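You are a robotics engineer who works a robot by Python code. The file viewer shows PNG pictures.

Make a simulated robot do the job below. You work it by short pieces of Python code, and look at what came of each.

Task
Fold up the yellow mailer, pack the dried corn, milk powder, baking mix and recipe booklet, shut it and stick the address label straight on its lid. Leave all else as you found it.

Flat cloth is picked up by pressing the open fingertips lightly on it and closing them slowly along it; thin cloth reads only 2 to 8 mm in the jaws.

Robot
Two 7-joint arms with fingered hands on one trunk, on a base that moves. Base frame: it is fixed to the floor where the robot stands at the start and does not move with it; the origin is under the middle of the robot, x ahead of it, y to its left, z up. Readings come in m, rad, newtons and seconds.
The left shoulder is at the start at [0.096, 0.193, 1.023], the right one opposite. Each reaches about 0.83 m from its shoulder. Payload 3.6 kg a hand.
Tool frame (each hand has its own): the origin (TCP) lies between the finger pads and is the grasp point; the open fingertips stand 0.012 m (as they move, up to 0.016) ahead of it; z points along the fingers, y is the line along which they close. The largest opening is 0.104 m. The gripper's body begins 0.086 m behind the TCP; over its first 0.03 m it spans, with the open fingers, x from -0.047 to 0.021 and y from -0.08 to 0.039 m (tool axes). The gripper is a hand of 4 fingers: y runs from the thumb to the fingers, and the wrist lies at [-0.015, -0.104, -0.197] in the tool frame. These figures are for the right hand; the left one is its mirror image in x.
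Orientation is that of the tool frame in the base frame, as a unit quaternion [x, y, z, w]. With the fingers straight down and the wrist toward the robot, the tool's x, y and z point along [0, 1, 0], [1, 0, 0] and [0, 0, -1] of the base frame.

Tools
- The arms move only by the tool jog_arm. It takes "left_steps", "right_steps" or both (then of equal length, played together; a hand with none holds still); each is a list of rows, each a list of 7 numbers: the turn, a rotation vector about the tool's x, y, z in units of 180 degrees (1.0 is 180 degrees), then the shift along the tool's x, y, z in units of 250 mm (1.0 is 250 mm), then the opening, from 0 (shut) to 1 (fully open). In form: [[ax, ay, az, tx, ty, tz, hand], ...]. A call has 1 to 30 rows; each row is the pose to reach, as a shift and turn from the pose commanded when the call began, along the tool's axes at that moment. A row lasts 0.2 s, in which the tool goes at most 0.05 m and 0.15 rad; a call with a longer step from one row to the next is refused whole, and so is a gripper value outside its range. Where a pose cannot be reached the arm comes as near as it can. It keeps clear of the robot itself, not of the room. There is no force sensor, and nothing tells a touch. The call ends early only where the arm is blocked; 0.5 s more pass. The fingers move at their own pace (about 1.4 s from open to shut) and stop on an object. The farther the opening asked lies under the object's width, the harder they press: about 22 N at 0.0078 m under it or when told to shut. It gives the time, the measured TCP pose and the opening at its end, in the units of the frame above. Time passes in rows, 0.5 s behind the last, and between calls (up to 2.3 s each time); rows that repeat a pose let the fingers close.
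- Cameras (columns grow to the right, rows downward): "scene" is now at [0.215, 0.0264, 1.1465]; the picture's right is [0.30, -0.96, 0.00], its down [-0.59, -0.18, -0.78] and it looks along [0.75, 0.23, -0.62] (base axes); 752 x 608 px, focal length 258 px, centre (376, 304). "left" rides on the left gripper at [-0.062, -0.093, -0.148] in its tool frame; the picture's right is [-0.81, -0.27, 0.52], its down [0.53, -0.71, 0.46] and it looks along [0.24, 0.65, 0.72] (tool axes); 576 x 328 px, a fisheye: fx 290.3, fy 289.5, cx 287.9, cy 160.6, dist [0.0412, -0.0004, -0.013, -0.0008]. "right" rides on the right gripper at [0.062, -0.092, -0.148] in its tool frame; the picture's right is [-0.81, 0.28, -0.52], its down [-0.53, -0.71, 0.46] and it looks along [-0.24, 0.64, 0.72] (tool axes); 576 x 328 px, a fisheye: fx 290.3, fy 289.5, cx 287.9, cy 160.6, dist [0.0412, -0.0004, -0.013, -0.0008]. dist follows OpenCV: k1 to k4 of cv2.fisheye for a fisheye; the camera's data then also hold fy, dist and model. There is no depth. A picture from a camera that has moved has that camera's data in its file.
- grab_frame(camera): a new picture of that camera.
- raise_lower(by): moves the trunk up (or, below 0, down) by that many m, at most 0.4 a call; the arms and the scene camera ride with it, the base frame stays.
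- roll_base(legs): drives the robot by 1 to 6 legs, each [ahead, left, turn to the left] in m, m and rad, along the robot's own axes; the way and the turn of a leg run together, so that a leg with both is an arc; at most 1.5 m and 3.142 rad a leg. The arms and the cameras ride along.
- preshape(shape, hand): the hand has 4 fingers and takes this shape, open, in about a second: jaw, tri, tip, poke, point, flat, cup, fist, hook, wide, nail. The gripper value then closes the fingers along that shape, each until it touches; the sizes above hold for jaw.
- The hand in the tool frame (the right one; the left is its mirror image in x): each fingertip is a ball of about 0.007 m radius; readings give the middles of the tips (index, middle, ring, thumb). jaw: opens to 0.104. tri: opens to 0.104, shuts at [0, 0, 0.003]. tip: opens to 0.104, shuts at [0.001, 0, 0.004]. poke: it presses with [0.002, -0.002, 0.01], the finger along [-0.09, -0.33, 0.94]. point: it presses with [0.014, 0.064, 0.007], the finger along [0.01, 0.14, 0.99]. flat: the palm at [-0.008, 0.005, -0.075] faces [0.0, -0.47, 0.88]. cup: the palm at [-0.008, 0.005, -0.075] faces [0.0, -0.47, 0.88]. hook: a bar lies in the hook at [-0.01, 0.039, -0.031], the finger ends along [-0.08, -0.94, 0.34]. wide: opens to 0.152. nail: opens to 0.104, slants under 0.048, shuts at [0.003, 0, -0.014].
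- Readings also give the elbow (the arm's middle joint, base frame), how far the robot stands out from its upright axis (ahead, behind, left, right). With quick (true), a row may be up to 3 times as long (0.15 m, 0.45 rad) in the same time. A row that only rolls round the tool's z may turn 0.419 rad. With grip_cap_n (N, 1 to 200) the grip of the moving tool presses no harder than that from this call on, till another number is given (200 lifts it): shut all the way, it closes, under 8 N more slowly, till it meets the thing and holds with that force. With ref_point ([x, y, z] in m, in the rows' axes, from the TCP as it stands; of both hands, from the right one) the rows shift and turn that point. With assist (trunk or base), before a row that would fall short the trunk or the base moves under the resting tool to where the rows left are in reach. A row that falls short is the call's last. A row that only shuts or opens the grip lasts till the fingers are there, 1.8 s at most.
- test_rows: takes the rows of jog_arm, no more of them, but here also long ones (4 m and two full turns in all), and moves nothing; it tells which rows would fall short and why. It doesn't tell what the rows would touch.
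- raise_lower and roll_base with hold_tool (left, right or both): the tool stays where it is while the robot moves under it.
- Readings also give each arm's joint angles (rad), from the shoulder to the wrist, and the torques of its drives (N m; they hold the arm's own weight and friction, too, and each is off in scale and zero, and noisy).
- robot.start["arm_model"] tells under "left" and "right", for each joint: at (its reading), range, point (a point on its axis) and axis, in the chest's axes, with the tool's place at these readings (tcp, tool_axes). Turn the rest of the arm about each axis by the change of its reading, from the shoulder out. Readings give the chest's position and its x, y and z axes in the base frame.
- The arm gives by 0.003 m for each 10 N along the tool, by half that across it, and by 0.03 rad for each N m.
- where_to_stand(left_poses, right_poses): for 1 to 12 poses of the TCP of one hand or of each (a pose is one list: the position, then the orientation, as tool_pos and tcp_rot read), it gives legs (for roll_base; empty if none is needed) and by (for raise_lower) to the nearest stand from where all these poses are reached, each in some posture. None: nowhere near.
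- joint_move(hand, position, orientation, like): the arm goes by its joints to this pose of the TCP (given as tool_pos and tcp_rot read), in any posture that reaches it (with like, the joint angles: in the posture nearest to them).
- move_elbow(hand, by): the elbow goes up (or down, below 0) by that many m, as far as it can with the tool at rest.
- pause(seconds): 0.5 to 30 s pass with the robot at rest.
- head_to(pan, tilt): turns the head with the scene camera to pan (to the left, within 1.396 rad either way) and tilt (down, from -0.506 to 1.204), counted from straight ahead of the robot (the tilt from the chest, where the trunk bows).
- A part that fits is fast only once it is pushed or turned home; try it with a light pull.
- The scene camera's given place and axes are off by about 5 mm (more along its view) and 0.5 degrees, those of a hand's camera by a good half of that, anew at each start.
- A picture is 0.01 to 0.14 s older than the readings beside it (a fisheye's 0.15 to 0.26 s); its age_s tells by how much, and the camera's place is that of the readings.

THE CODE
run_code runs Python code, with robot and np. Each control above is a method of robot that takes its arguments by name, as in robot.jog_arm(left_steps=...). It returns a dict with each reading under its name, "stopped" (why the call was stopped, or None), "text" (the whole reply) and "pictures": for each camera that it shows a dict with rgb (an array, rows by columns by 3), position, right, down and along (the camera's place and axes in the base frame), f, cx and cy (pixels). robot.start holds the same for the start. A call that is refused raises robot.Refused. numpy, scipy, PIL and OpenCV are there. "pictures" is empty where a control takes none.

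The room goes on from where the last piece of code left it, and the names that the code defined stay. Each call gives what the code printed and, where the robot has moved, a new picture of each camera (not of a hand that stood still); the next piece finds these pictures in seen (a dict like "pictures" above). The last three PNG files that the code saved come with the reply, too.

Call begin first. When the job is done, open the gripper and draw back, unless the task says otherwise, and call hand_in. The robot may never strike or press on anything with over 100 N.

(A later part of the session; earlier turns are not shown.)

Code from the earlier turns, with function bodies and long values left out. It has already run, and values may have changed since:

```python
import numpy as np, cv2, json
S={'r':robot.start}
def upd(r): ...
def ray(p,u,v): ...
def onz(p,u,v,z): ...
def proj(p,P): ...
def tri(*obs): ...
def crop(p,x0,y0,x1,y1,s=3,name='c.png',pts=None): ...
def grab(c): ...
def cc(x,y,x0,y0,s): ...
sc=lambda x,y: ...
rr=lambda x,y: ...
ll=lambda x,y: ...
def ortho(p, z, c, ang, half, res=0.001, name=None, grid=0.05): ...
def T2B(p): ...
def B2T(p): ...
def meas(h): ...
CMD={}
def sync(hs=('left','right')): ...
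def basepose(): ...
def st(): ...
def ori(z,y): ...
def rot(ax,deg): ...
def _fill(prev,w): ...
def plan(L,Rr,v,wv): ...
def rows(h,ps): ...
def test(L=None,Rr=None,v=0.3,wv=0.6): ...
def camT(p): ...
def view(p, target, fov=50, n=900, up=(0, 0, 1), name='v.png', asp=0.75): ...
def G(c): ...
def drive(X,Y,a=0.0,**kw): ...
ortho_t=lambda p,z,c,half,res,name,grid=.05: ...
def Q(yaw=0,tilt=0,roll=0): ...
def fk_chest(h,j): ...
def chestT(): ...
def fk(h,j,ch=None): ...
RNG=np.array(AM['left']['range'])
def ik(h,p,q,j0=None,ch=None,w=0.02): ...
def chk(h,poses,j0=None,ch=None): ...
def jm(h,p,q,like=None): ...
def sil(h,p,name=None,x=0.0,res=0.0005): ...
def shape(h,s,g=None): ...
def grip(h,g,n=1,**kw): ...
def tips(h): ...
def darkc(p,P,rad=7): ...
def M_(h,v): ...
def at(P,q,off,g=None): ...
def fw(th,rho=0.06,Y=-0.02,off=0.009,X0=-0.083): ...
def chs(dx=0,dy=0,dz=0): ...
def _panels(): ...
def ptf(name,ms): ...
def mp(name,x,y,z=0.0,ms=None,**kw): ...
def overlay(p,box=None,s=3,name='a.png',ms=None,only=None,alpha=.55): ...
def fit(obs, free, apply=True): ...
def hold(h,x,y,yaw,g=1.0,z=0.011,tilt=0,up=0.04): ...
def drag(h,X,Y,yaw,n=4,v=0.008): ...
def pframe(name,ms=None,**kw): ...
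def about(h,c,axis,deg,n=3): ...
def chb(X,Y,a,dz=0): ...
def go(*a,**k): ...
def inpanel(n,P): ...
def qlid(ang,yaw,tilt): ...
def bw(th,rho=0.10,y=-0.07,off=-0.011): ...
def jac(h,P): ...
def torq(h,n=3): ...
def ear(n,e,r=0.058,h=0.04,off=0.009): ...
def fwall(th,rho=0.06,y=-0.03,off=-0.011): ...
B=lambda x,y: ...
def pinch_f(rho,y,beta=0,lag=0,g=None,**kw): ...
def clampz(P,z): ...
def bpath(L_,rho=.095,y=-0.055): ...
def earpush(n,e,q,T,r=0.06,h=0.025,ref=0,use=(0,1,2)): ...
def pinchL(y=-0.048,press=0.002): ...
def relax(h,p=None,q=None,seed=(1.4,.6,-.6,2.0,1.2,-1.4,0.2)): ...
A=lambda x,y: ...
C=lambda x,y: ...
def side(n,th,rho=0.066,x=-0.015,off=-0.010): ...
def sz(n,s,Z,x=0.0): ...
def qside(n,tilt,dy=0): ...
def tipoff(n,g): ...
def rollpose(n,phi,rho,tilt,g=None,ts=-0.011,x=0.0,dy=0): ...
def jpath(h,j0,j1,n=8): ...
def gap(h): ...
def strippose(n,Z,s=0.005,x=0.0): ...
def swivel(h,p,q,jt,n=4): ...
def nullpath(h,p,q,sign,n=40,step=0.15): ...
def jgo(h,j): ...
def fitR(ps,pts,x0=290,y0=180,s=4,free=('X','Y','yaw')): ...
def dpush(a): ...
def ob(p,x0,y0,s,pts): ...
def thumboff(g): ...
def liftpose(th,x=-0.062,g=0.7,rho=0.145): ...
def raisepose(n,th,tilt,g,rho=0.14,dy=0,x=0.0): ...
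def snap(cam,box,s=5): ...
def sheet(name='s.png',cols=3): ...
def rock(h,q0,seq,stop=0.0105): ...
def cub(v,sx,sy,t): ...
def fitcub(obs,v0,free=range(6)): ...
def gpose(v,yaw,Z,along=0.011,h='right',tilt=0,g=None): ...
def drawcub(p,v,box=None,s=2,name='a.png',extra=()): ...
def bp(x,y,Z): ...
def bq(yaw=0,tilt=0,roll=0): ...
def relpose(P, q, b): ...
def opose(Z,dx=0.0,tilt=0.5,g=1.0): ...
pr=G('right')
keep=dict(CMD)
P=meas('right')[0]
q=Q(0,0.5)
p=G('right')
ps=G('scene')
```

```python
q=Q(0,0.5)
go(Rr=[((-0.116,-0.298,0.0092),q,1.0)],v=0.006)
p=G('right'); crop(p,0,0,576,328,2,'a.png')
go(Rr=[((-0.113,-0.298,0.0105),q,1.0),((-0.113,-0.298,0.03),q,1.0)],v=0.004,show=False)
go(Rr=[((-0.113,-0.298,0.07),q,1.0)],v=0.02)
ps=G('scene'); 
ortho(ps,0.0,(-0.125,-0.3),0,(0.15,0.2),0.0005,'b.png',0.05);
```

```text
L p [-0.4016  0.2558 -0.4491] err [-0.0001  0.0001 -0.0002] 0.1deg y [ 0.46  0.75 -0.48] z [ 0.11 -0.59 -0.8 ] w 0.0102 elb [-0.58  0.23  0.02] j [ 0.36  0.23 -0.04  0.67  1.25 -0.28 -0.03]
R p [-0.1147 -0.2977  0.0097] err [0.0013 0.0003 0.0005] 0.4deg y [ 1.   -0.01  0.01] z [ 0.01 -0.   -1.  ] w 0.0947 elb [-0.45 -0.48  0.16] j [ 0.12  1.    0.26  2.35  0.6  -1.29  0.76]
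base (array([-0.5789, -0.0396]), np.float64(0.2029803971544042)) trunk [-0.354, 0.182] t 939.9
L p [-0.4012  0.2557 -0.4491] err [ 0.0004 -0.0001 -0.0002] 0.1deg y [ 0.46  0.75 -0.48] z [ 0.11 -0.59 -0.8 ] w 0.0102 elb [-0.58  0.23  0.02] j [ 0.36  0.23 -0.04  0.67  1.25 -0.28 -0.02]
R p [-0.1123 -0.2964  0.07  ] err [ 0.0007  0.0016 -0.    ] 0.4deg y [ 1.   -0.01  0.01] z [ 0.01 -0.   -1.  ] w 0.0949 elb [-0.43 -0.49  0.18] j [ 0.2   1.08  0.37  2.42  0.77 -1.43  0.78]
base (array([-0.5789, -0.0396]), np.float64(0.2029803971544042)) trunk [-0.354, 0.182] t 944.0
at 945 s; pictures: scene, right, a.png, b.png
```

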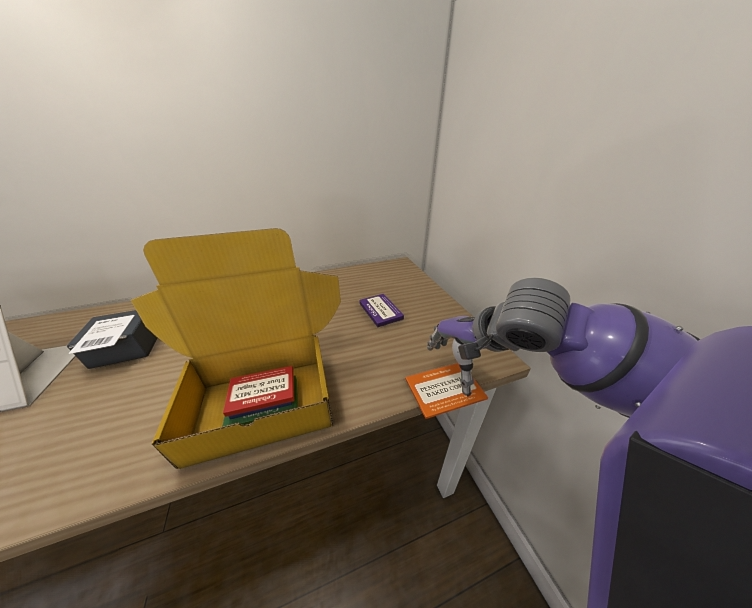

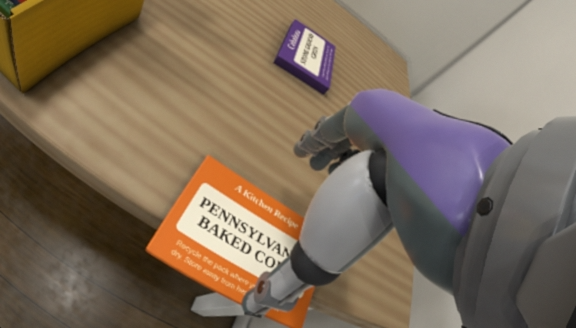

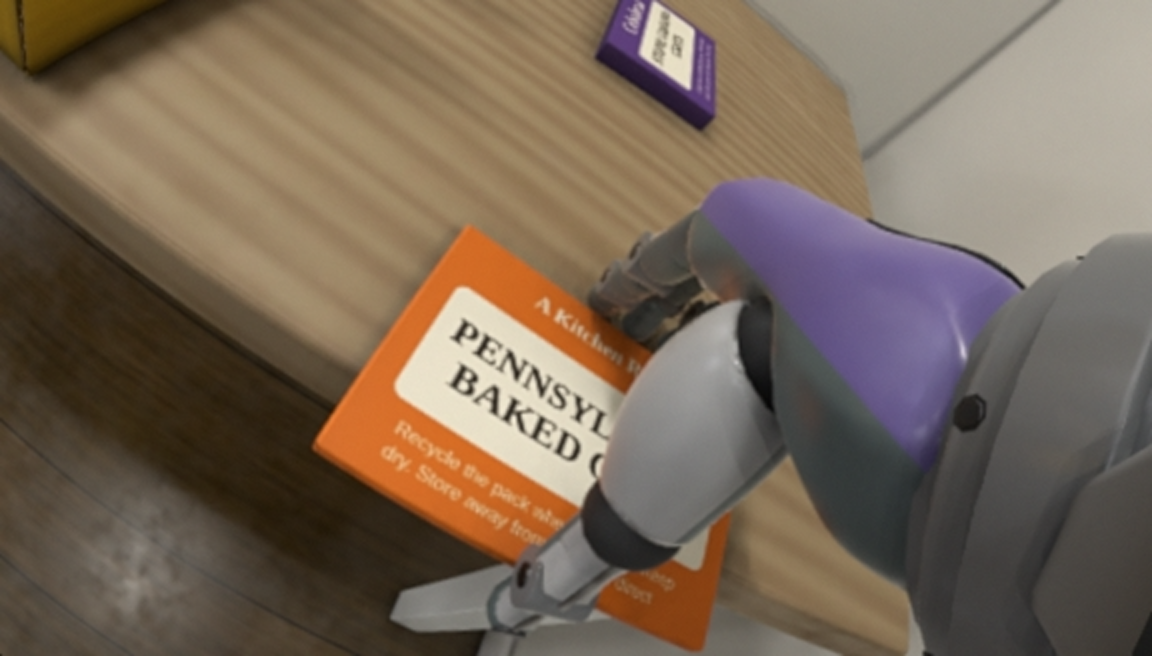

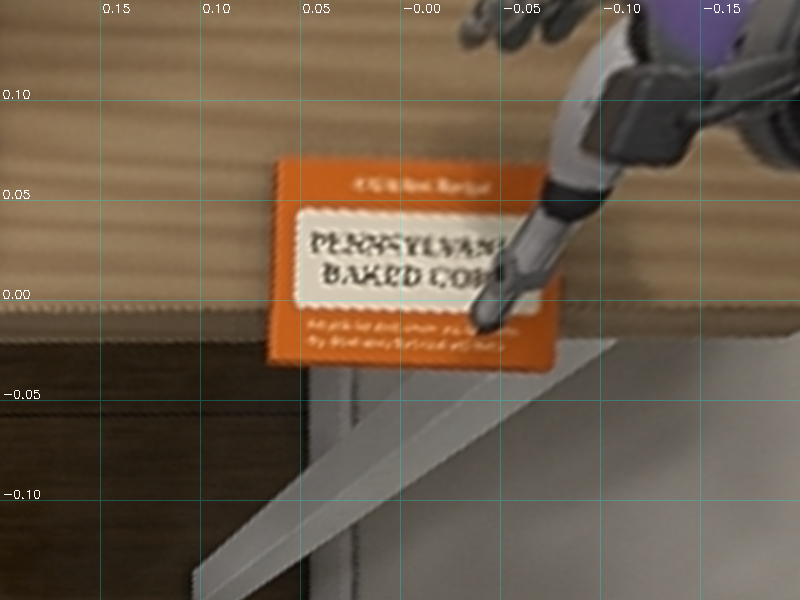

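```python
go(Rr=[((-0.113,-0.298,0.11),Q(0,0),1.0)],v=0.02,show=False)
drive(-0.76,0.0,basepose()[1])
j=chk('right',[((-0.26,-0.305,0.10),Q(-2,45)),((-0.24,-0.305,0.02),Q(-2,85)),((-0.146,-0.305,0.003),Q(-2,85)),((-0.146,-0.305,0.10),Q(-2,85)),((-0.05,-0.305,0.15),Q(-2,60))],(1.0,0.4,-0.3,1.8,0.6,-0.8,0))
j=chk('right',[((-0.26,-0.305,0.10),Q(-2,45)),((-0.24,-0.305,0.02),Q(-2,85)),((-0.146,-0.305,0.003),Q(-2,85)),((-0.146,-0.305,0.10),Q(-2,85)),((-0.05,-0.305,0.15),Q(-2,60))],(1.0,0.4,-0.3,1.8,0.6,-0.8,0),chb(-0.76,-0.03,0))
print(RNG)
```

```text
L p [-0.5772  0.2937 -0.4481] err [0. 0. 0.] 0.0deg y [ 0.46  0.74 -0.48] z [ 0.11 -0.59 -0.8 ] w 0.0102 elb [-0.76  0.27  0.02] j [ 0.36  0.23 -0.04  0.67  1.25 -0.28 -0.02]
R p [-0.2924 -0.2596  0.1108] err [0. 0. 0.] 0.0deg y [ 1.   -0.01  0.  ] z [ 0.  0. -1.] w 0.0949 elb [-0.59 -0.46  0.2 ] j [ 0.26  1.14  0.45  2.44  0.91 -1.52  0.8 ]
base (array([-0.7578, -0.001 ]), np.float64(0.2029803971544042)) trunk [-0.356, 0.181] t 949.7
r [-0.26  -0.305  0.1  ] e 0.0000 0.0 j [ 0.11  0.19  0.66  2.42  0.59 -0.69 -0.09] marg 0.10 elb [-0.73 -0.27  0.04] wr [-0.47 -0.31  0.17]
r [-0.24  -0.305  0.02 ] e 0.0000 0.0 j [0.14 0.25 0.31 1.62 0.28 0.83 0.08] marg 0.65 elb [-0.71 -0.28  0.04] wr [-0.45 -0.31 -0.07]
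r [-0.146 -0.305  0.003] e 0.0000 0.0 j [0.47 0.31 0.23 1.27 0.25 0.86 0.1 ] marg 0.71 elb [-0.62 -0.27  0.03] wr [-0.35 -0.31 -0.08]
r [-0.146 -0.305  0.1  ] e 0.0000 0.0 j [0.39 0.32 0.32 1.67 0.28 0.52 0.07] marg 0.72 elb [-0.64 -0.28  0.03] wr [-0.35 -0.31  0.01]
r [-0.05  -0.305  0.15 ] e 0.0000 0.0 j [ 0.7   0.46  0.29  1.77  0.28 -0.34  0.14] marg 0.75 elb [-0.54 -0.3   0.05] wr [-0.27 -0.31  0.16]
r [-0.26  -0.305  0.1  ] e 0.0000 0.0 j [ 0.31  0.21  0.26  2.39  0.31 -0.76  0.01] marg 0.12 elb [-0.72 -0.3   0.02] wr [-0.47 -0.31  0.17]
r [-0.24  -0.305  0.02 ] e 0.0000 0.0 j [0.32 0.19 0.08 1.58 0.15 0.76 0.06] marg 0.59 elb [-0.72 -0.28  0.02] wr [-0.45 -0.31 -0.07]
r [-0.146 -0.305  0.003] e 0.0000 0.0 j [0.65 0.19 0.02 1.18 0.12 0.83 0.08] marg 0.59 elb [-0.62 -0.28  0.02] wr [-0.35 -0.31 -0.08]
r [-0.146 -0.305  0.1  ] e 0.0000 0.0 j [0.59 0.2  0.07 1.6  0.14 0.48 0.07] marg 0.60 elb [-0.64 -0.29  0.02] wr [-0.35 -0.31  0.01]
r [-0.05  -0.305  0.15 ] e 0.0000 0.0 j [ 0.92  0.26  0.02  1.66  0.16 -0.35  0.09] marg 0.66 elb [-0.54 -0.3   0.05] wr [-0.27 -0.31  0.16]
[[-1.1519  2.9671]
 [-0.4014  2.5656]
 [-2.5656  2.5656]
 [ 0.0349  2.5133]
 [-2.8623  2.8623]
 [-2.0071  2.0071]
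 [-3.002   3.002 ]]
at 950 s; pictures: scene, right, left
```

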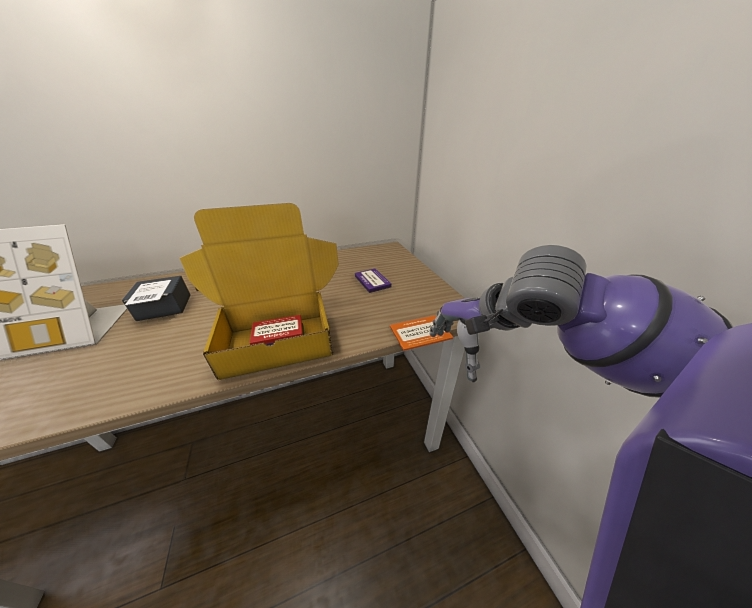

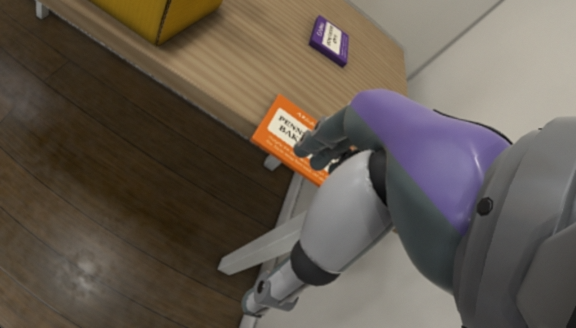

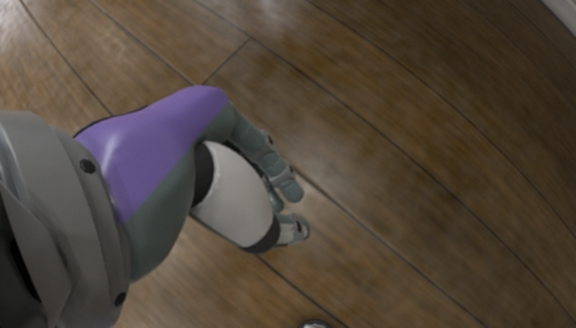

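```python
j1,e,a,pts=ik('right',np.array([-0.26,-0.305,0.02]),Q(-2,85),(0.15,0.25,0.3,1.6,0.28,0.8,0.08))
jpath('right',S['r']['right_joint angles'],j1,8)
```

```text
0.00 tcp [-0.29 -0.26  0.11] cam [-0.39 -0.2   0.26] elb [-0.59 -0.46  0.2 ] wr [-0.4  -0.27  0.31]
0.12 tcp [-0.25 -0.25  0.1 ] cam [-0.37 -0.21  0.24] elb [-0.61 -0.45  0.17] wr [-0.38 -0.29  0.28]
0.25 tcp [-0.21 -0.25  0.1 ] cam [-0.35 -0.23  0.21] elb [-0.62 -0.43  0.14] wr [-0.37 -0.32  0.24]
0.38 tcp [-0.18 -0.26  0.1 ] cam [-0.35 -0.24  0.18] elb [-0.64 -0.41  0.12] wr [-0.37 -0.33  0.19]
0.50 tcp [-0.17 -0.28  0.09] cam [-0.35 -0.26  0.14] elb [-0.66 -0.39  0.09] wr [-0.38 -0.34  0.14]
0.62 tcp [-0.17 -0.3   0.07] cam [-0.35 -0.26  0.09] elb [-0.68 -0.36  0.08] wr [-0.39 -0.35  0.09]
0.75 tcp [-0.19 -0.31  0.06] cam [-0.37 -0.26  0.04] elb [-0.7  -0.34  0.06] wr [-0.41 -0.34  0.03]
0.88 tcp [-0.22 -0.31  0.04] cam [-0.39 -0.25 -0.01] elb [-0.71 -0.31  0.05] wr [-0.43 -0.33 -0.02]
1.00 tcp [-0.26 -0.31  0.02] cam [-0.41 -0.24 -0.06] elb [-0.73 -0.28  0.04] wr [-0.47 -0.31 -0.07]
at 950 s; pictures: none, as the robot has not moved
```

```python
grip('right',0.45)
drive(-0.85,-0.005,basepose()[1])
jgo('right',j1)
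drive(-0.76,0.0,basepose()[1])
go(Rr=[((-0.23,-0.305,0.004),Q(-2,85),0.45)],v=0.02)
pr=G('right'); crop(pr,0,0,576,328,2,'a.png')
ps=G('scene'); 
ortho(ps,0.0,(-0.125,-0.3),0,(0.15,0.2),0.0005,'b.png',0.05);
```

```text
L p [-0.6697  0.2892 -0.4494] err [0. 0. 0.] 0.0deg y [ 0.46  0.74 -0.48] z [ 0.11 -0.59 -0.8 ] w 0.0102 elb [-0.85  0.26  0.02] j [ 0.36  0.23 -0.04  0.67  1.25 -0.28 -0.02]
R p [-0.3834 -0.2635  0.1108] err [0. 0. 0.] 0.0deg y [ 1.   -0.01  0.  ] z [ 0.  0. -1.] w 0.0463 elb [-0.68 -0.47  0.2 ] j [ 0.27  1.15  0.44  2.43  0.91 -1.52  0.8 ]
base (array([-0.8478, -0.0071]), np.float64(0.2009803971544042)) trunk [-0.356, 0.181] t 955.9
Traceback (most recent call last):
  File "code205", line 3, in <module>
    jgo('right',j1)
    ~~~^^^^^^^^^^^^
  File "code138", line 2, in jgo
    a,M,_,_=fk(h,np.array(j)); g=CMD[h][2]; keep=dict(CMD); jm(h,a,R.from_matrix(M),j); CMD[h]=(CMD[h][0],CMD[h][1],g)
                                                            ~~^^^^^^^^^^^^^^^^^^^^^^^^
  File "code16", line 20, in jm
    r=upd(robot.joint_move(hand=h,position=[float(x) for x in T2B(p)],orientation=[float(x) for x in (RT*q).as_quat()],**kw)); LOG.append(r['text']); sync([h]); st()
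          ~~~~~~~~~~~~~~~~^^^^^^^^^^^^^^^^^^^^^^^^^^^^^^^^^^^^^^^^^^^^^^^^^^^^^^^^^^^^^^^^^^^^^^^^^^^^^^^^^^^^^^^^^^^^^^^^^^
Refused: it found no way there; nothing moved
at 956 s; pictures: scene, right, left
```

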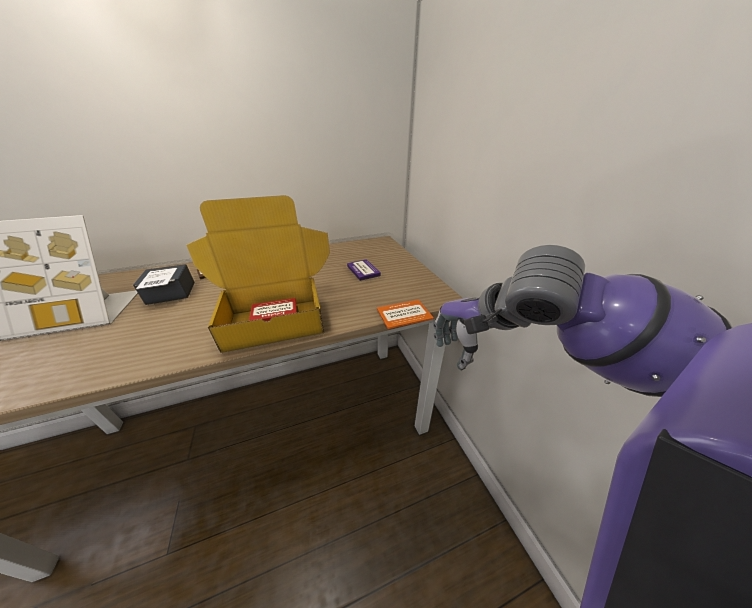

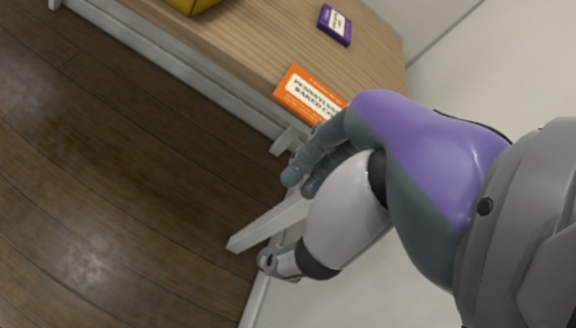

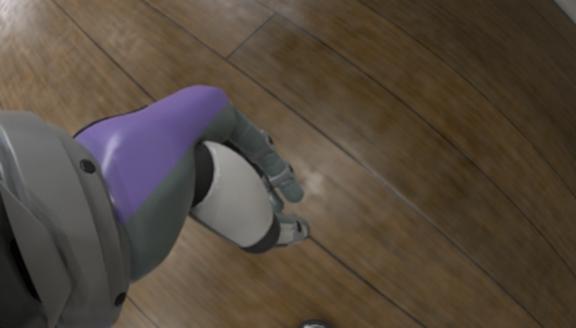

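```python
j1,e,a,pts=ik('right',np.array([-0.29,-0.305,0.09]),Q(-2,70),(0.4,0.5,0.0,1.7,0.6,0.3,0.08))
print(j1,e,a,pts[3])
jpath('right',S['r']['right_joint angles'],j1,6)
jgo('right',j1)
```

```text
[ 0.1566  0.2859  0.4073  2.0223  0.4948  0.1297 -0.091 ] 1.2302928785910539e-05 0.006081562157216543 [-0.7996 -0.2942  0.0377]
0.00 tcp [-0.38 -0.26  0.11] cam [-0.48 -0.2   0.26] elb [-0.68 -0.46  0.2 ] wr [-0.49 -0.28  0.31]
0.17 tcp [-0.34 -0.25  0.1 ] cam [-0.47 -0.21  0.24] elb [-0.7  -0.45  0.16] wr [-0.48 -0.3   0.28]
0.33 tcp [-0.31 -0.24  0.1 ] cam [-0.46 -0.22  0.21] elb [-0.72 -0.43  0.13] wr [-0.48 -0.31  0.24]
0.50 tcp [-0.29 -0.25  0.11] cam [-0.46 -0.23  0.18] elb [-0.74 -0.4   0.1 ] wr [-0.48 -0.32  0.2 ]
0.67 tcp [-0.27 -0.27  0.1 ] cam [-0.45 -0.24  0.14] elb [-0.76 -0.37  0.07] wr [-0.48 -0.33  0.15]
0.83 tcp [-0.28 -0.29  0.1 ] cam [-0.46 -0.24  0.1 ] elb [-0.78 -0.33  0.05] wr [-0.5  -0.32  0.11]
1.00 tcp [-0.29 -0.31  0.09] cam [-0.46 -0.24  0.05] elb [-0.8  -0.29  0.04] wr [-0.51 -0.31  0.06]
Traceback (most recent call last):
  File "code206", line 4, in <module>
    jgo('right',j1)
    ~~~^^^^^^^^^^^^
  File "code138", line 2, in jgo
    a,M,_,_=fk(h,np.array(j)); g=CMD[h][2]; keep=dict(CMD); jm(h,a,R.from_matrix(M),j); CMD[h]=(CMD[h][0],CMD[h][1],g)
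                                                            ~~^^^^^^^^^^^^^^^^^^^^^^^^
  File "code16", line 20, in jm
    r=upd(robot.joint_move(hand=h,position=[float(x) for x in T2B(p)],orientation=[float(x) for x in (RT*q).as_quat()],**kw)); LOG.append(r['text']); sync([h]); st()
          ~~~~~~~~~~~~~~~~^^^^^^^^^^^^^^^^^^^^^^^^^^^^^^^^^^^^^^^^^^^^^^^^^^^^^^^^^^^^^^^^^^^^^^^^^^^^^^^^^^^^^^^^^^^^^^^^^^
Refused: it found no way there; nothing moved
at 956 s; pictures: scene
```

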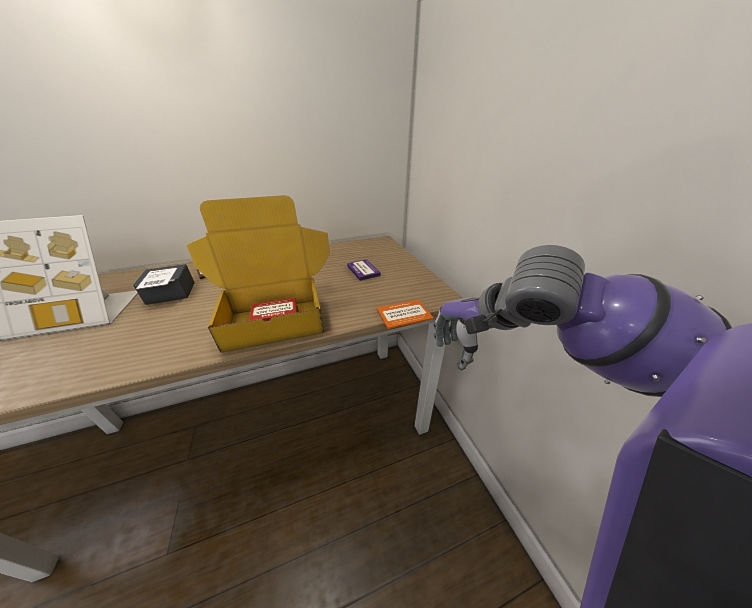

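```python
go(Rr=[((-0.33,-0.27,0.08),Q(0,15),0.45),((-0.26,-0.29,0.06),Q(-2,50),0.45)],v=0.02,wv=0.1)
```

```text
L p [-0.6699  0.2893 -0.4495] err [-0.0002  0.0001 -0.0001] 0.1deg y [ 0.46  0.75 -0.48] z [ 0.11 -0.59 -0.8 ] w 0.0102 elb [-0.85  0.26  0.02] j [ 0.36  0.23 -0.04  0.67  1.25 -0.28 -0.02]
R p [-0.2577 -0.2889  0.0601] err [0.0023 0.0011 0.0001] 0.3deg y [ 0.64 -0.02  0.77] z [ 0.77 -0.03 -0.64] w 0.0466 elb [-0.76 -0.34  0.05] j [ 0.23  0.49  0.28  2.08 -0.14 -0.4   0.67]
base (array([-0.8482, -0.0071]), np.float64(0.2009803971544042)) trunk [-0.356, 0.181] t 958.5
at 958 s; pictures: scene, right
```

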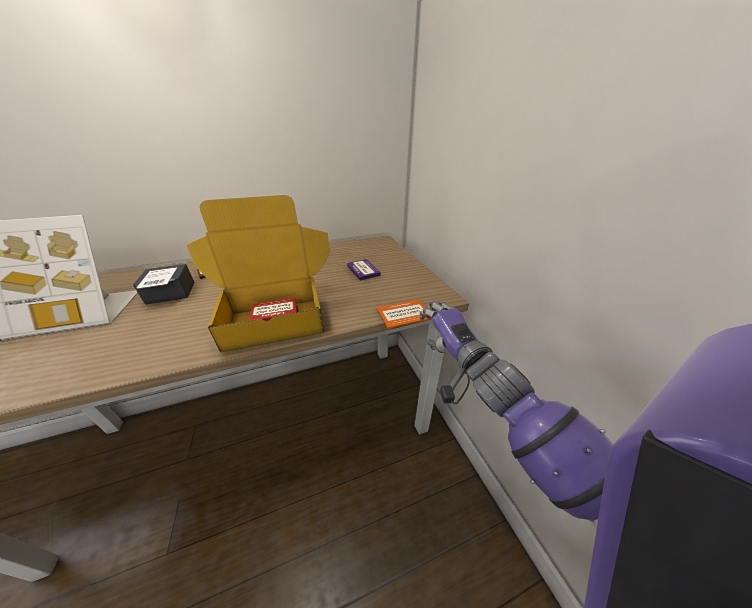

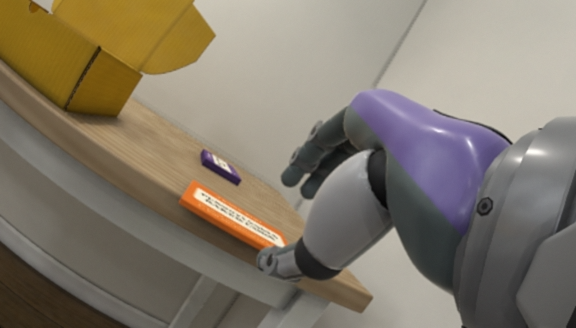

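```python
go(Rr=[((-0.27,-0.302,0.02),Q(-2,80),0.45)],v=0.02,wv=0.1,show=False)
drive(-0.80,-0.005,basepose()[1])
go(Rr=[((-0.19,-0.300,0.003),Q(-2,82),0.4)],v=0.015,wv=0.1)
pr=G('right'); crop(pr,0,0,576,328,2,'a.png')
ps=G('scene'); crop(ps,340,260,520,400,5,'b.png',pts=tips('right'))
```

```text
L p [-0.6211  0.2914 -0.4479] err [0. 0. 0.] 0.0deg y [ 0.46  0.75 -0.48] z [ 0.11 -0.59 -0.8 ] w 0.0102 elb [-0.8   0.26  0.02] j [ 0.36  0.23 -0.04  0.67  1.25 -0.28 -0.02]
R p [-0.2236 -0.3005  0.0195] err [0. 0. 0.] 0.0deg y [ 0.17 -0.    0.99] z [ 0.98 -0.03 -0.17] w 0.0466 elb [-0.7  -0.22  0.01] j [ 0.39  0.07  0.51  1.57 -0.29  0.64  0.47]
base (array([-0.8037, -0.0024]), np.float64(0.2009803971544042)) trunk [-0.356, 0.181] t 961.3
L p [-0.6209  0.2914 -0.4479] err [0.0001 0.     0.    ] 0.0deg y [ 0.46  0.75 -0.48] z [ 0.11 -0.59 -0.8 ] w 0.0102 elb [-0.8   0.27  0.02] j [ 0.36  0.23 -0.04  0.67  1.25 -0.28 -0.02]
R p [-0.1892 -0.2993  0.0032] err [0.0008 0.0007 0.0002] 0.2deg y [ 0.14 -0.    0.99] z [ 0.99 -0.03 -0.14] w 0.0416 elb [-0.66 -0.22  0.01] j [ 0.52  0.09  0.51  1.36 -0.28  0.76  0.42]
base (array([-0.8034, -0.0024]), np.float64(0.2009803971544042)) trunk [-0.356, 0.181] t 963.0
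at 963 s; pictures: scene, right, left, a.png, b.png
```

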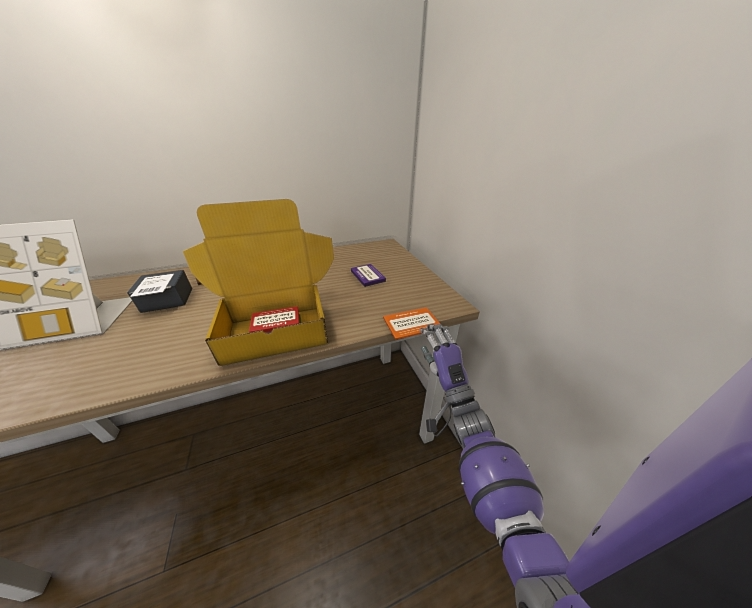

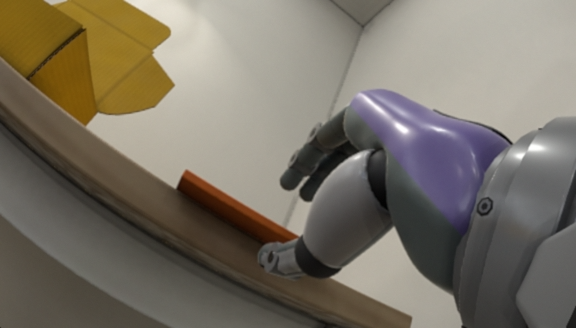

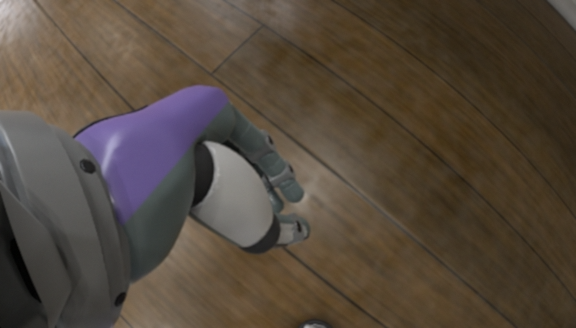

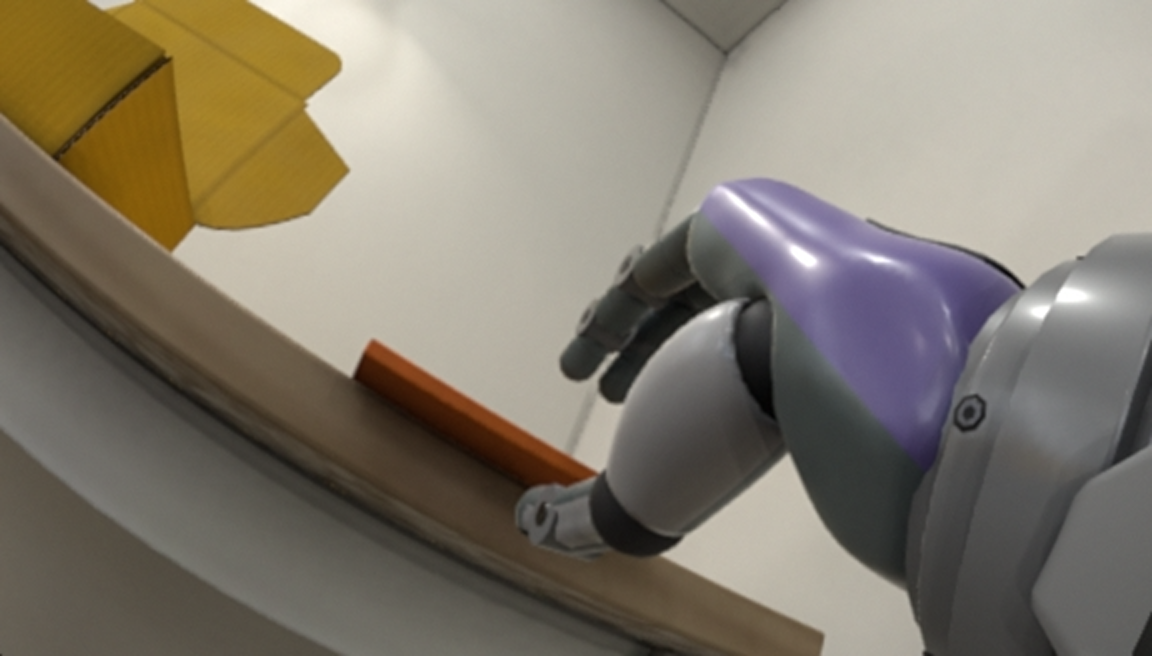

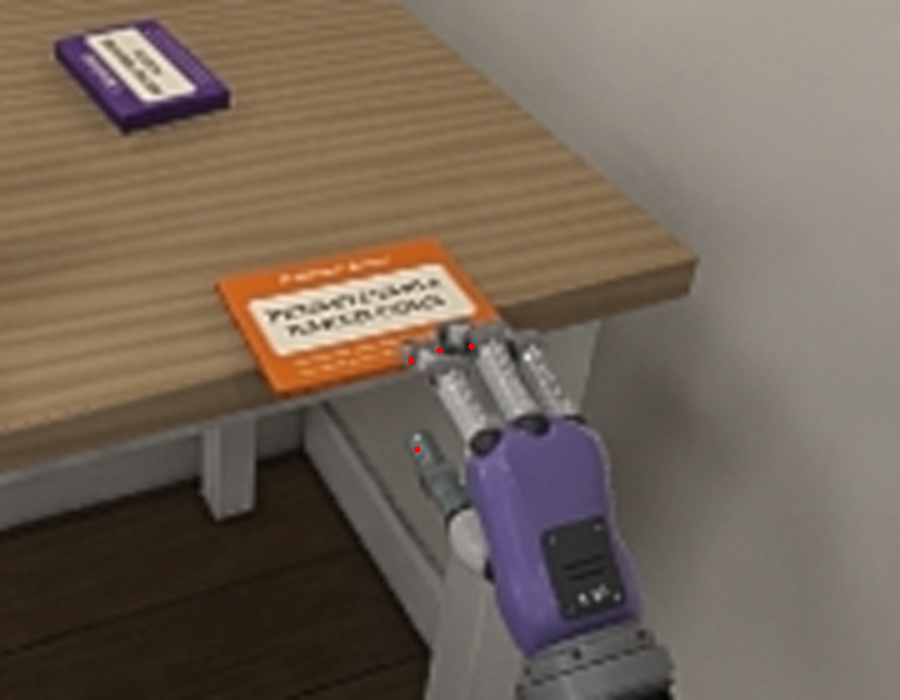

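```python
print('corner top',onz(pr,373/2-.25,339/2-.25,0.0055),'edge bottom',onz(pr,352/2-.25,378/2-.25,0.0),'table edge',onz(pr,170/2,252/2,0),onz(pr,665/2,556/2,0),'near edge top',onz(pr,598/2,472/2,0.0055))
print(tri((pr,373/2-.25,339/2-.25),(ps,*cc(278,388,340,260,5))))
print([onz(ps,*cc(u,v,340,260,5),0.0055) for u,v in [(217,282),(434,238),(278,388)]])
```

```text
corner top [-0.1578 -0.2309  0.0055] edge bottom [-0.1241 -0.232   0.    ] table edge [-0.1258 -0.1435  0.    ] [-0.1225 -0.3963  0.    ] near edge top [-0.1614 -0.3266  0.0055]
(array([-0.1554, -0.2318,  0.0068]), [0.0009, 0.0009])
[array([-0.0578, -0.2367,  0.0055]), array([-0.0614, -0.3767,  0.0055]), array([-0.1539, -0.2335,  0.0055])]
at 963 s; pictures: none, as the robot has not moved
```

```python
q=Q(-2,85)
go(Rr=[((-0.143,-0.301,0.003),q,0.3)],v=0.008,wv=0.1)
pr=G('right'); crop(pr,140,100,400,328,4,'a.png')
print(grip('right',0.12,1,grip_cap_n=20)); print(grip('right',0.0,3,grip_cap_n=20)); st(); print(S['r']['right_fingertips'])
pr=G('right'); crop(pr,140,100,400,328,4,'b.png')
go(Rr=[((-0.143,-0.301,0.018),q,0)],v=0.005)
pr=G('right'); crop(pr,140,100,400,328,4,'c.png')
```

```text
L p [-0.6208  0.2915 -0.4479] err [0.0002 0.0001 0.    ] 0.0deg y [ 0.46  0.75 -0.48] z [ 0.11 -0.59 -0.8 ] w 0.0102 elb [-0.8   0.27  0.02] j [ 0.36  0.23 -0.04  0.67  1.25 -0.28 -0.02]
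R p [-0.143  -0.2993  0.0039] err [0.     0.0017 0.0009] 0.2deg y [ 0.09 -0.    1.  ] z [ 1.   -0.03 -0.09] w 0.0329 elb [-0.6  -0.22  0.02] j [ 0.7   0.14  0.5   1.1  -0.28  0.87  0.37]
base (array([-0.8034, -0.0024]), np.float64(0.2009803971544042)) trunk [-0.356, 0.181] t 964.6
0.0125
0.0035
L p [-0.6208  0.2915 -0.4478] err [0.0002 0.0001 0.0001] 0.0deg y [ 0.46  0.75 -0.48] z [ 0.11 -0.59 -0.8 ] w 0.0102 elb [-0.8   0.27  0.02] j [ 0.36  0.23 -0.04  0.67  1.25 -0.28 -0.02]
R p [-0.1434 -0.2994  0.004 ] err [-0.0004  0.0016  0.001 ] 0.3deg y [ 0.09 -0.    1.  ] z [ 1.   -0.03 -0.09] w 0.0035 elb [-0.61 -0.22  0.02] j [ 0.7   0.14  0.5   1.1  -0.28  0.87  0.37]
base (array([-0.8034, -0.0024]), np.float64(0.2009803971544042)) trunk [-0.356, 0.181] t 967.2
[[0.0069, 0.0066, 0.0039], [-0.0096, 0.0078, 0.0044], [-0.0263, 0.0064, -0.001], [0.0016, -0.0086, 0.0026]]
L p [-0.6208  0.2915 -0.4478] err [0.0002 0.0001 0.0001] 0.0deg y [ 0.46  0.75 -0.48] z [ 0.11 -0.59 -0.8 ] w 0.0102 elb [-0.8   0.27  0.02] j [ 0.36  0.23 -0.04  0.67  1.25 -0.28 -0.02]
R p [-0.1428 -0.2992  0.0192] err [0.0002 0.0018 0.0012] 0.4deg y [ 0.09 -0.    1.  ] z [ 1.   -0.03 -0.09] w 0.0027 elb [-0.61 -0.22  0.02] j [ 0.68  0.14  0.49  1.18 -0.28  0.81  0.39]
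base (array([-0.8034, -0.0024]), np.float64(0.2009803971544042)) trunk [-0.356, 0.181] t 968.2
at 968 s; pictures: scene, right, a.png, b.png, c.png
```

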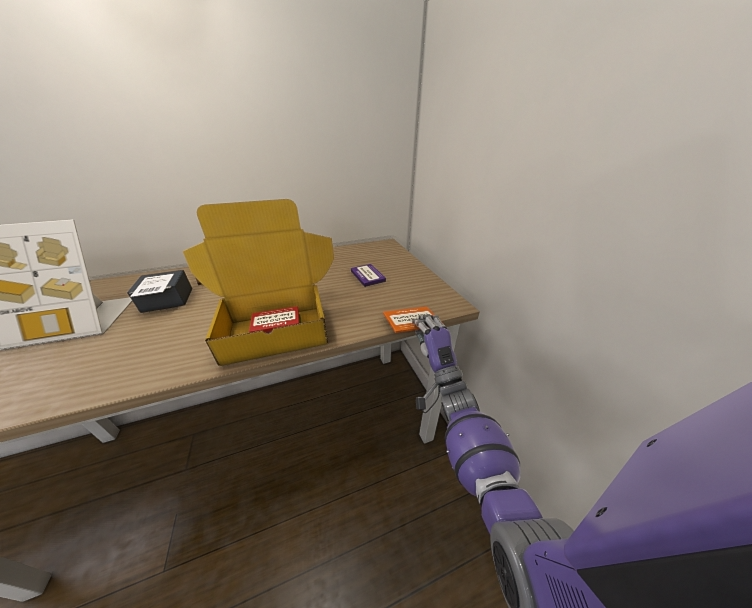

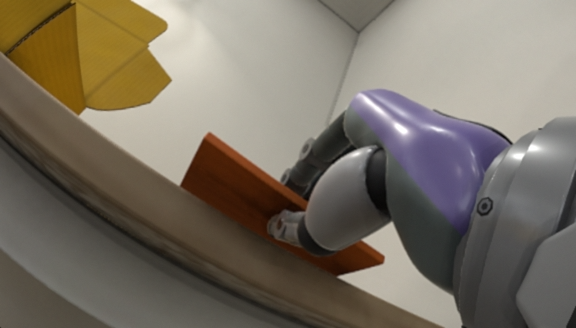

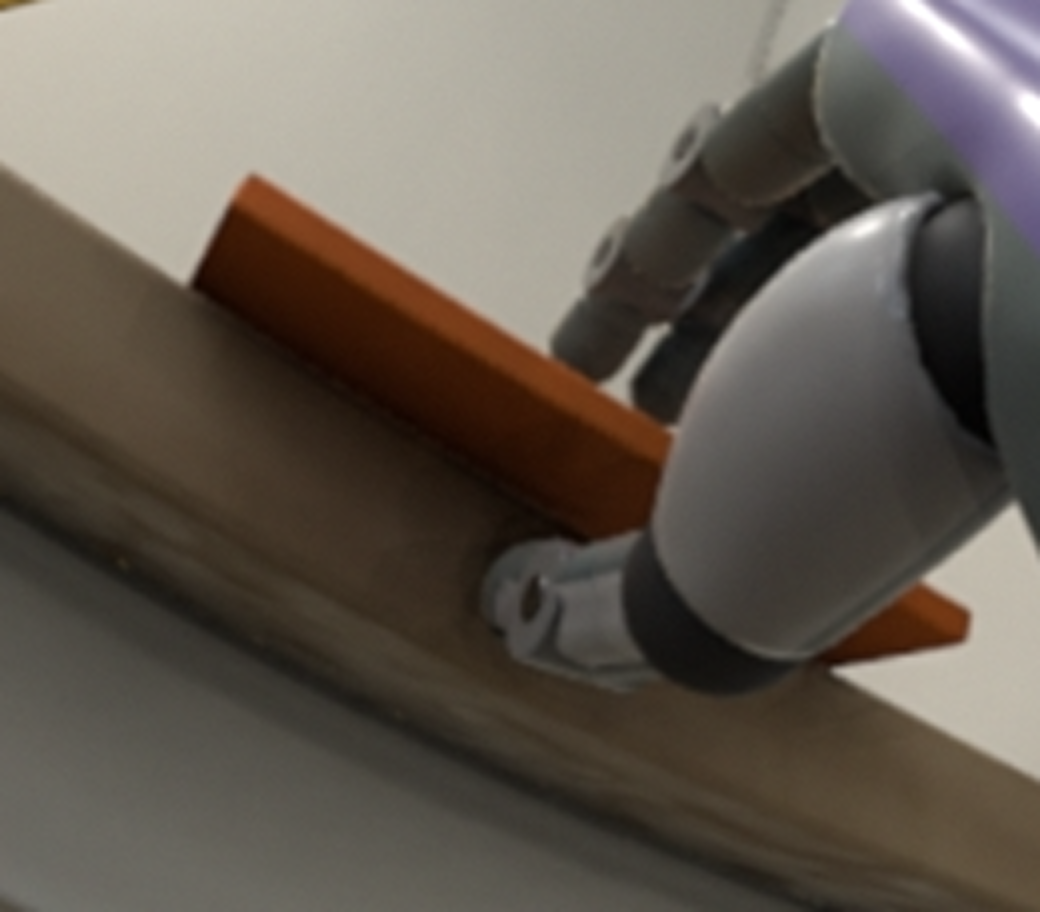

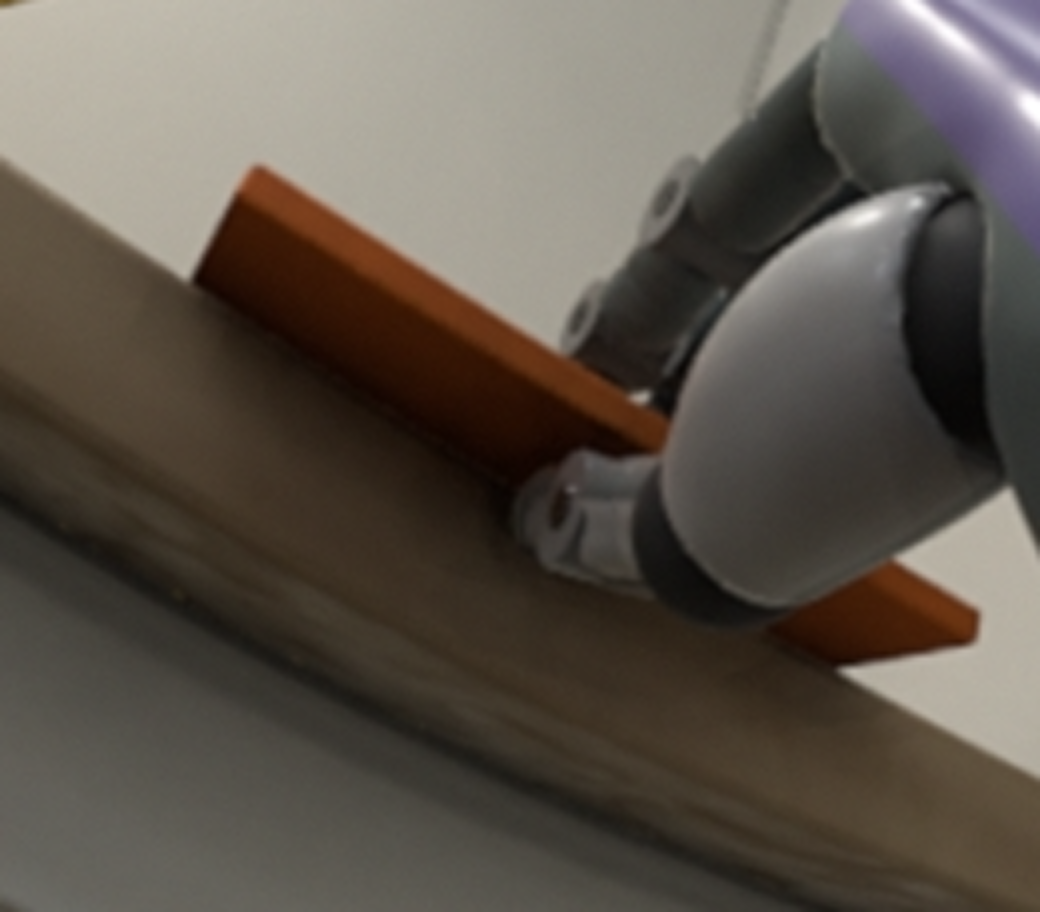

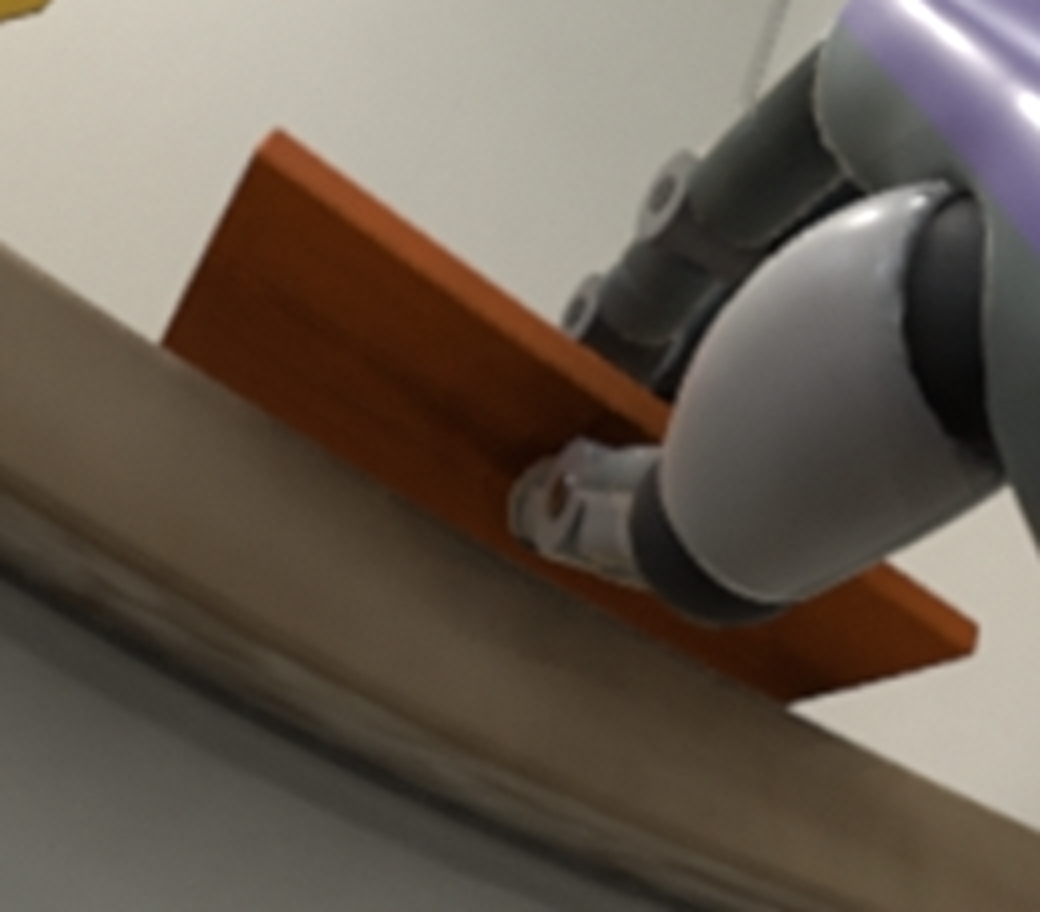

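```python
go(Rr=[((-0.125,-0.301,0.06),Q(-2,80),0),((-0.09,-0.301,0.11),Q(-2,65),0)],v=0.008,wv=0.05)
pr=G('right'); crop(pr,140,60,440,328,4,'c.png'); print(S['r']['right_fingertips'])
ps=G('scene'); crop(ps,340,220,520,360,5,'b.png',pts=tips('right'))
```

```text
L p [-0.6208  0.2915 -0.4479] err [0.0002 0.0001 0.    ] 0.0deg y [ 0.46  0.75 -0.48] z [ 0.11 -0.59 -0.8 ] w 0.0102 elb [-0.8   0.27  0.02] j [ 0.36  0.23 -0.04  0.67  1.25 -0.28 -0.02]
R p [-0.089  -0.2996  0.1101] err [0.001  0.0014 0.0001] 0.2deg y [ 0.42 -0.02  0.91] z [ 0.91 -0.03 -0.42] w 0.0027 elb [-0.6  -0.3   0.05] j [ 0.67  0.43  0.23  1.63 -0.24 -0.08  0.63]
base (array([-0.8034, -0.0024]), np.float64(0.2009803971544042)) trunk [-0.356, 0.181] t 971.5
[[0.0057, 0.0098, 0.0037], [-0.0107, 0.0061, 0.0025], [-0.0261, 0.0059, 0.0004], [0.0012, -0.0074, 0.0021]]
at 971 s; pictures: scene, right, c.png, b.png
```

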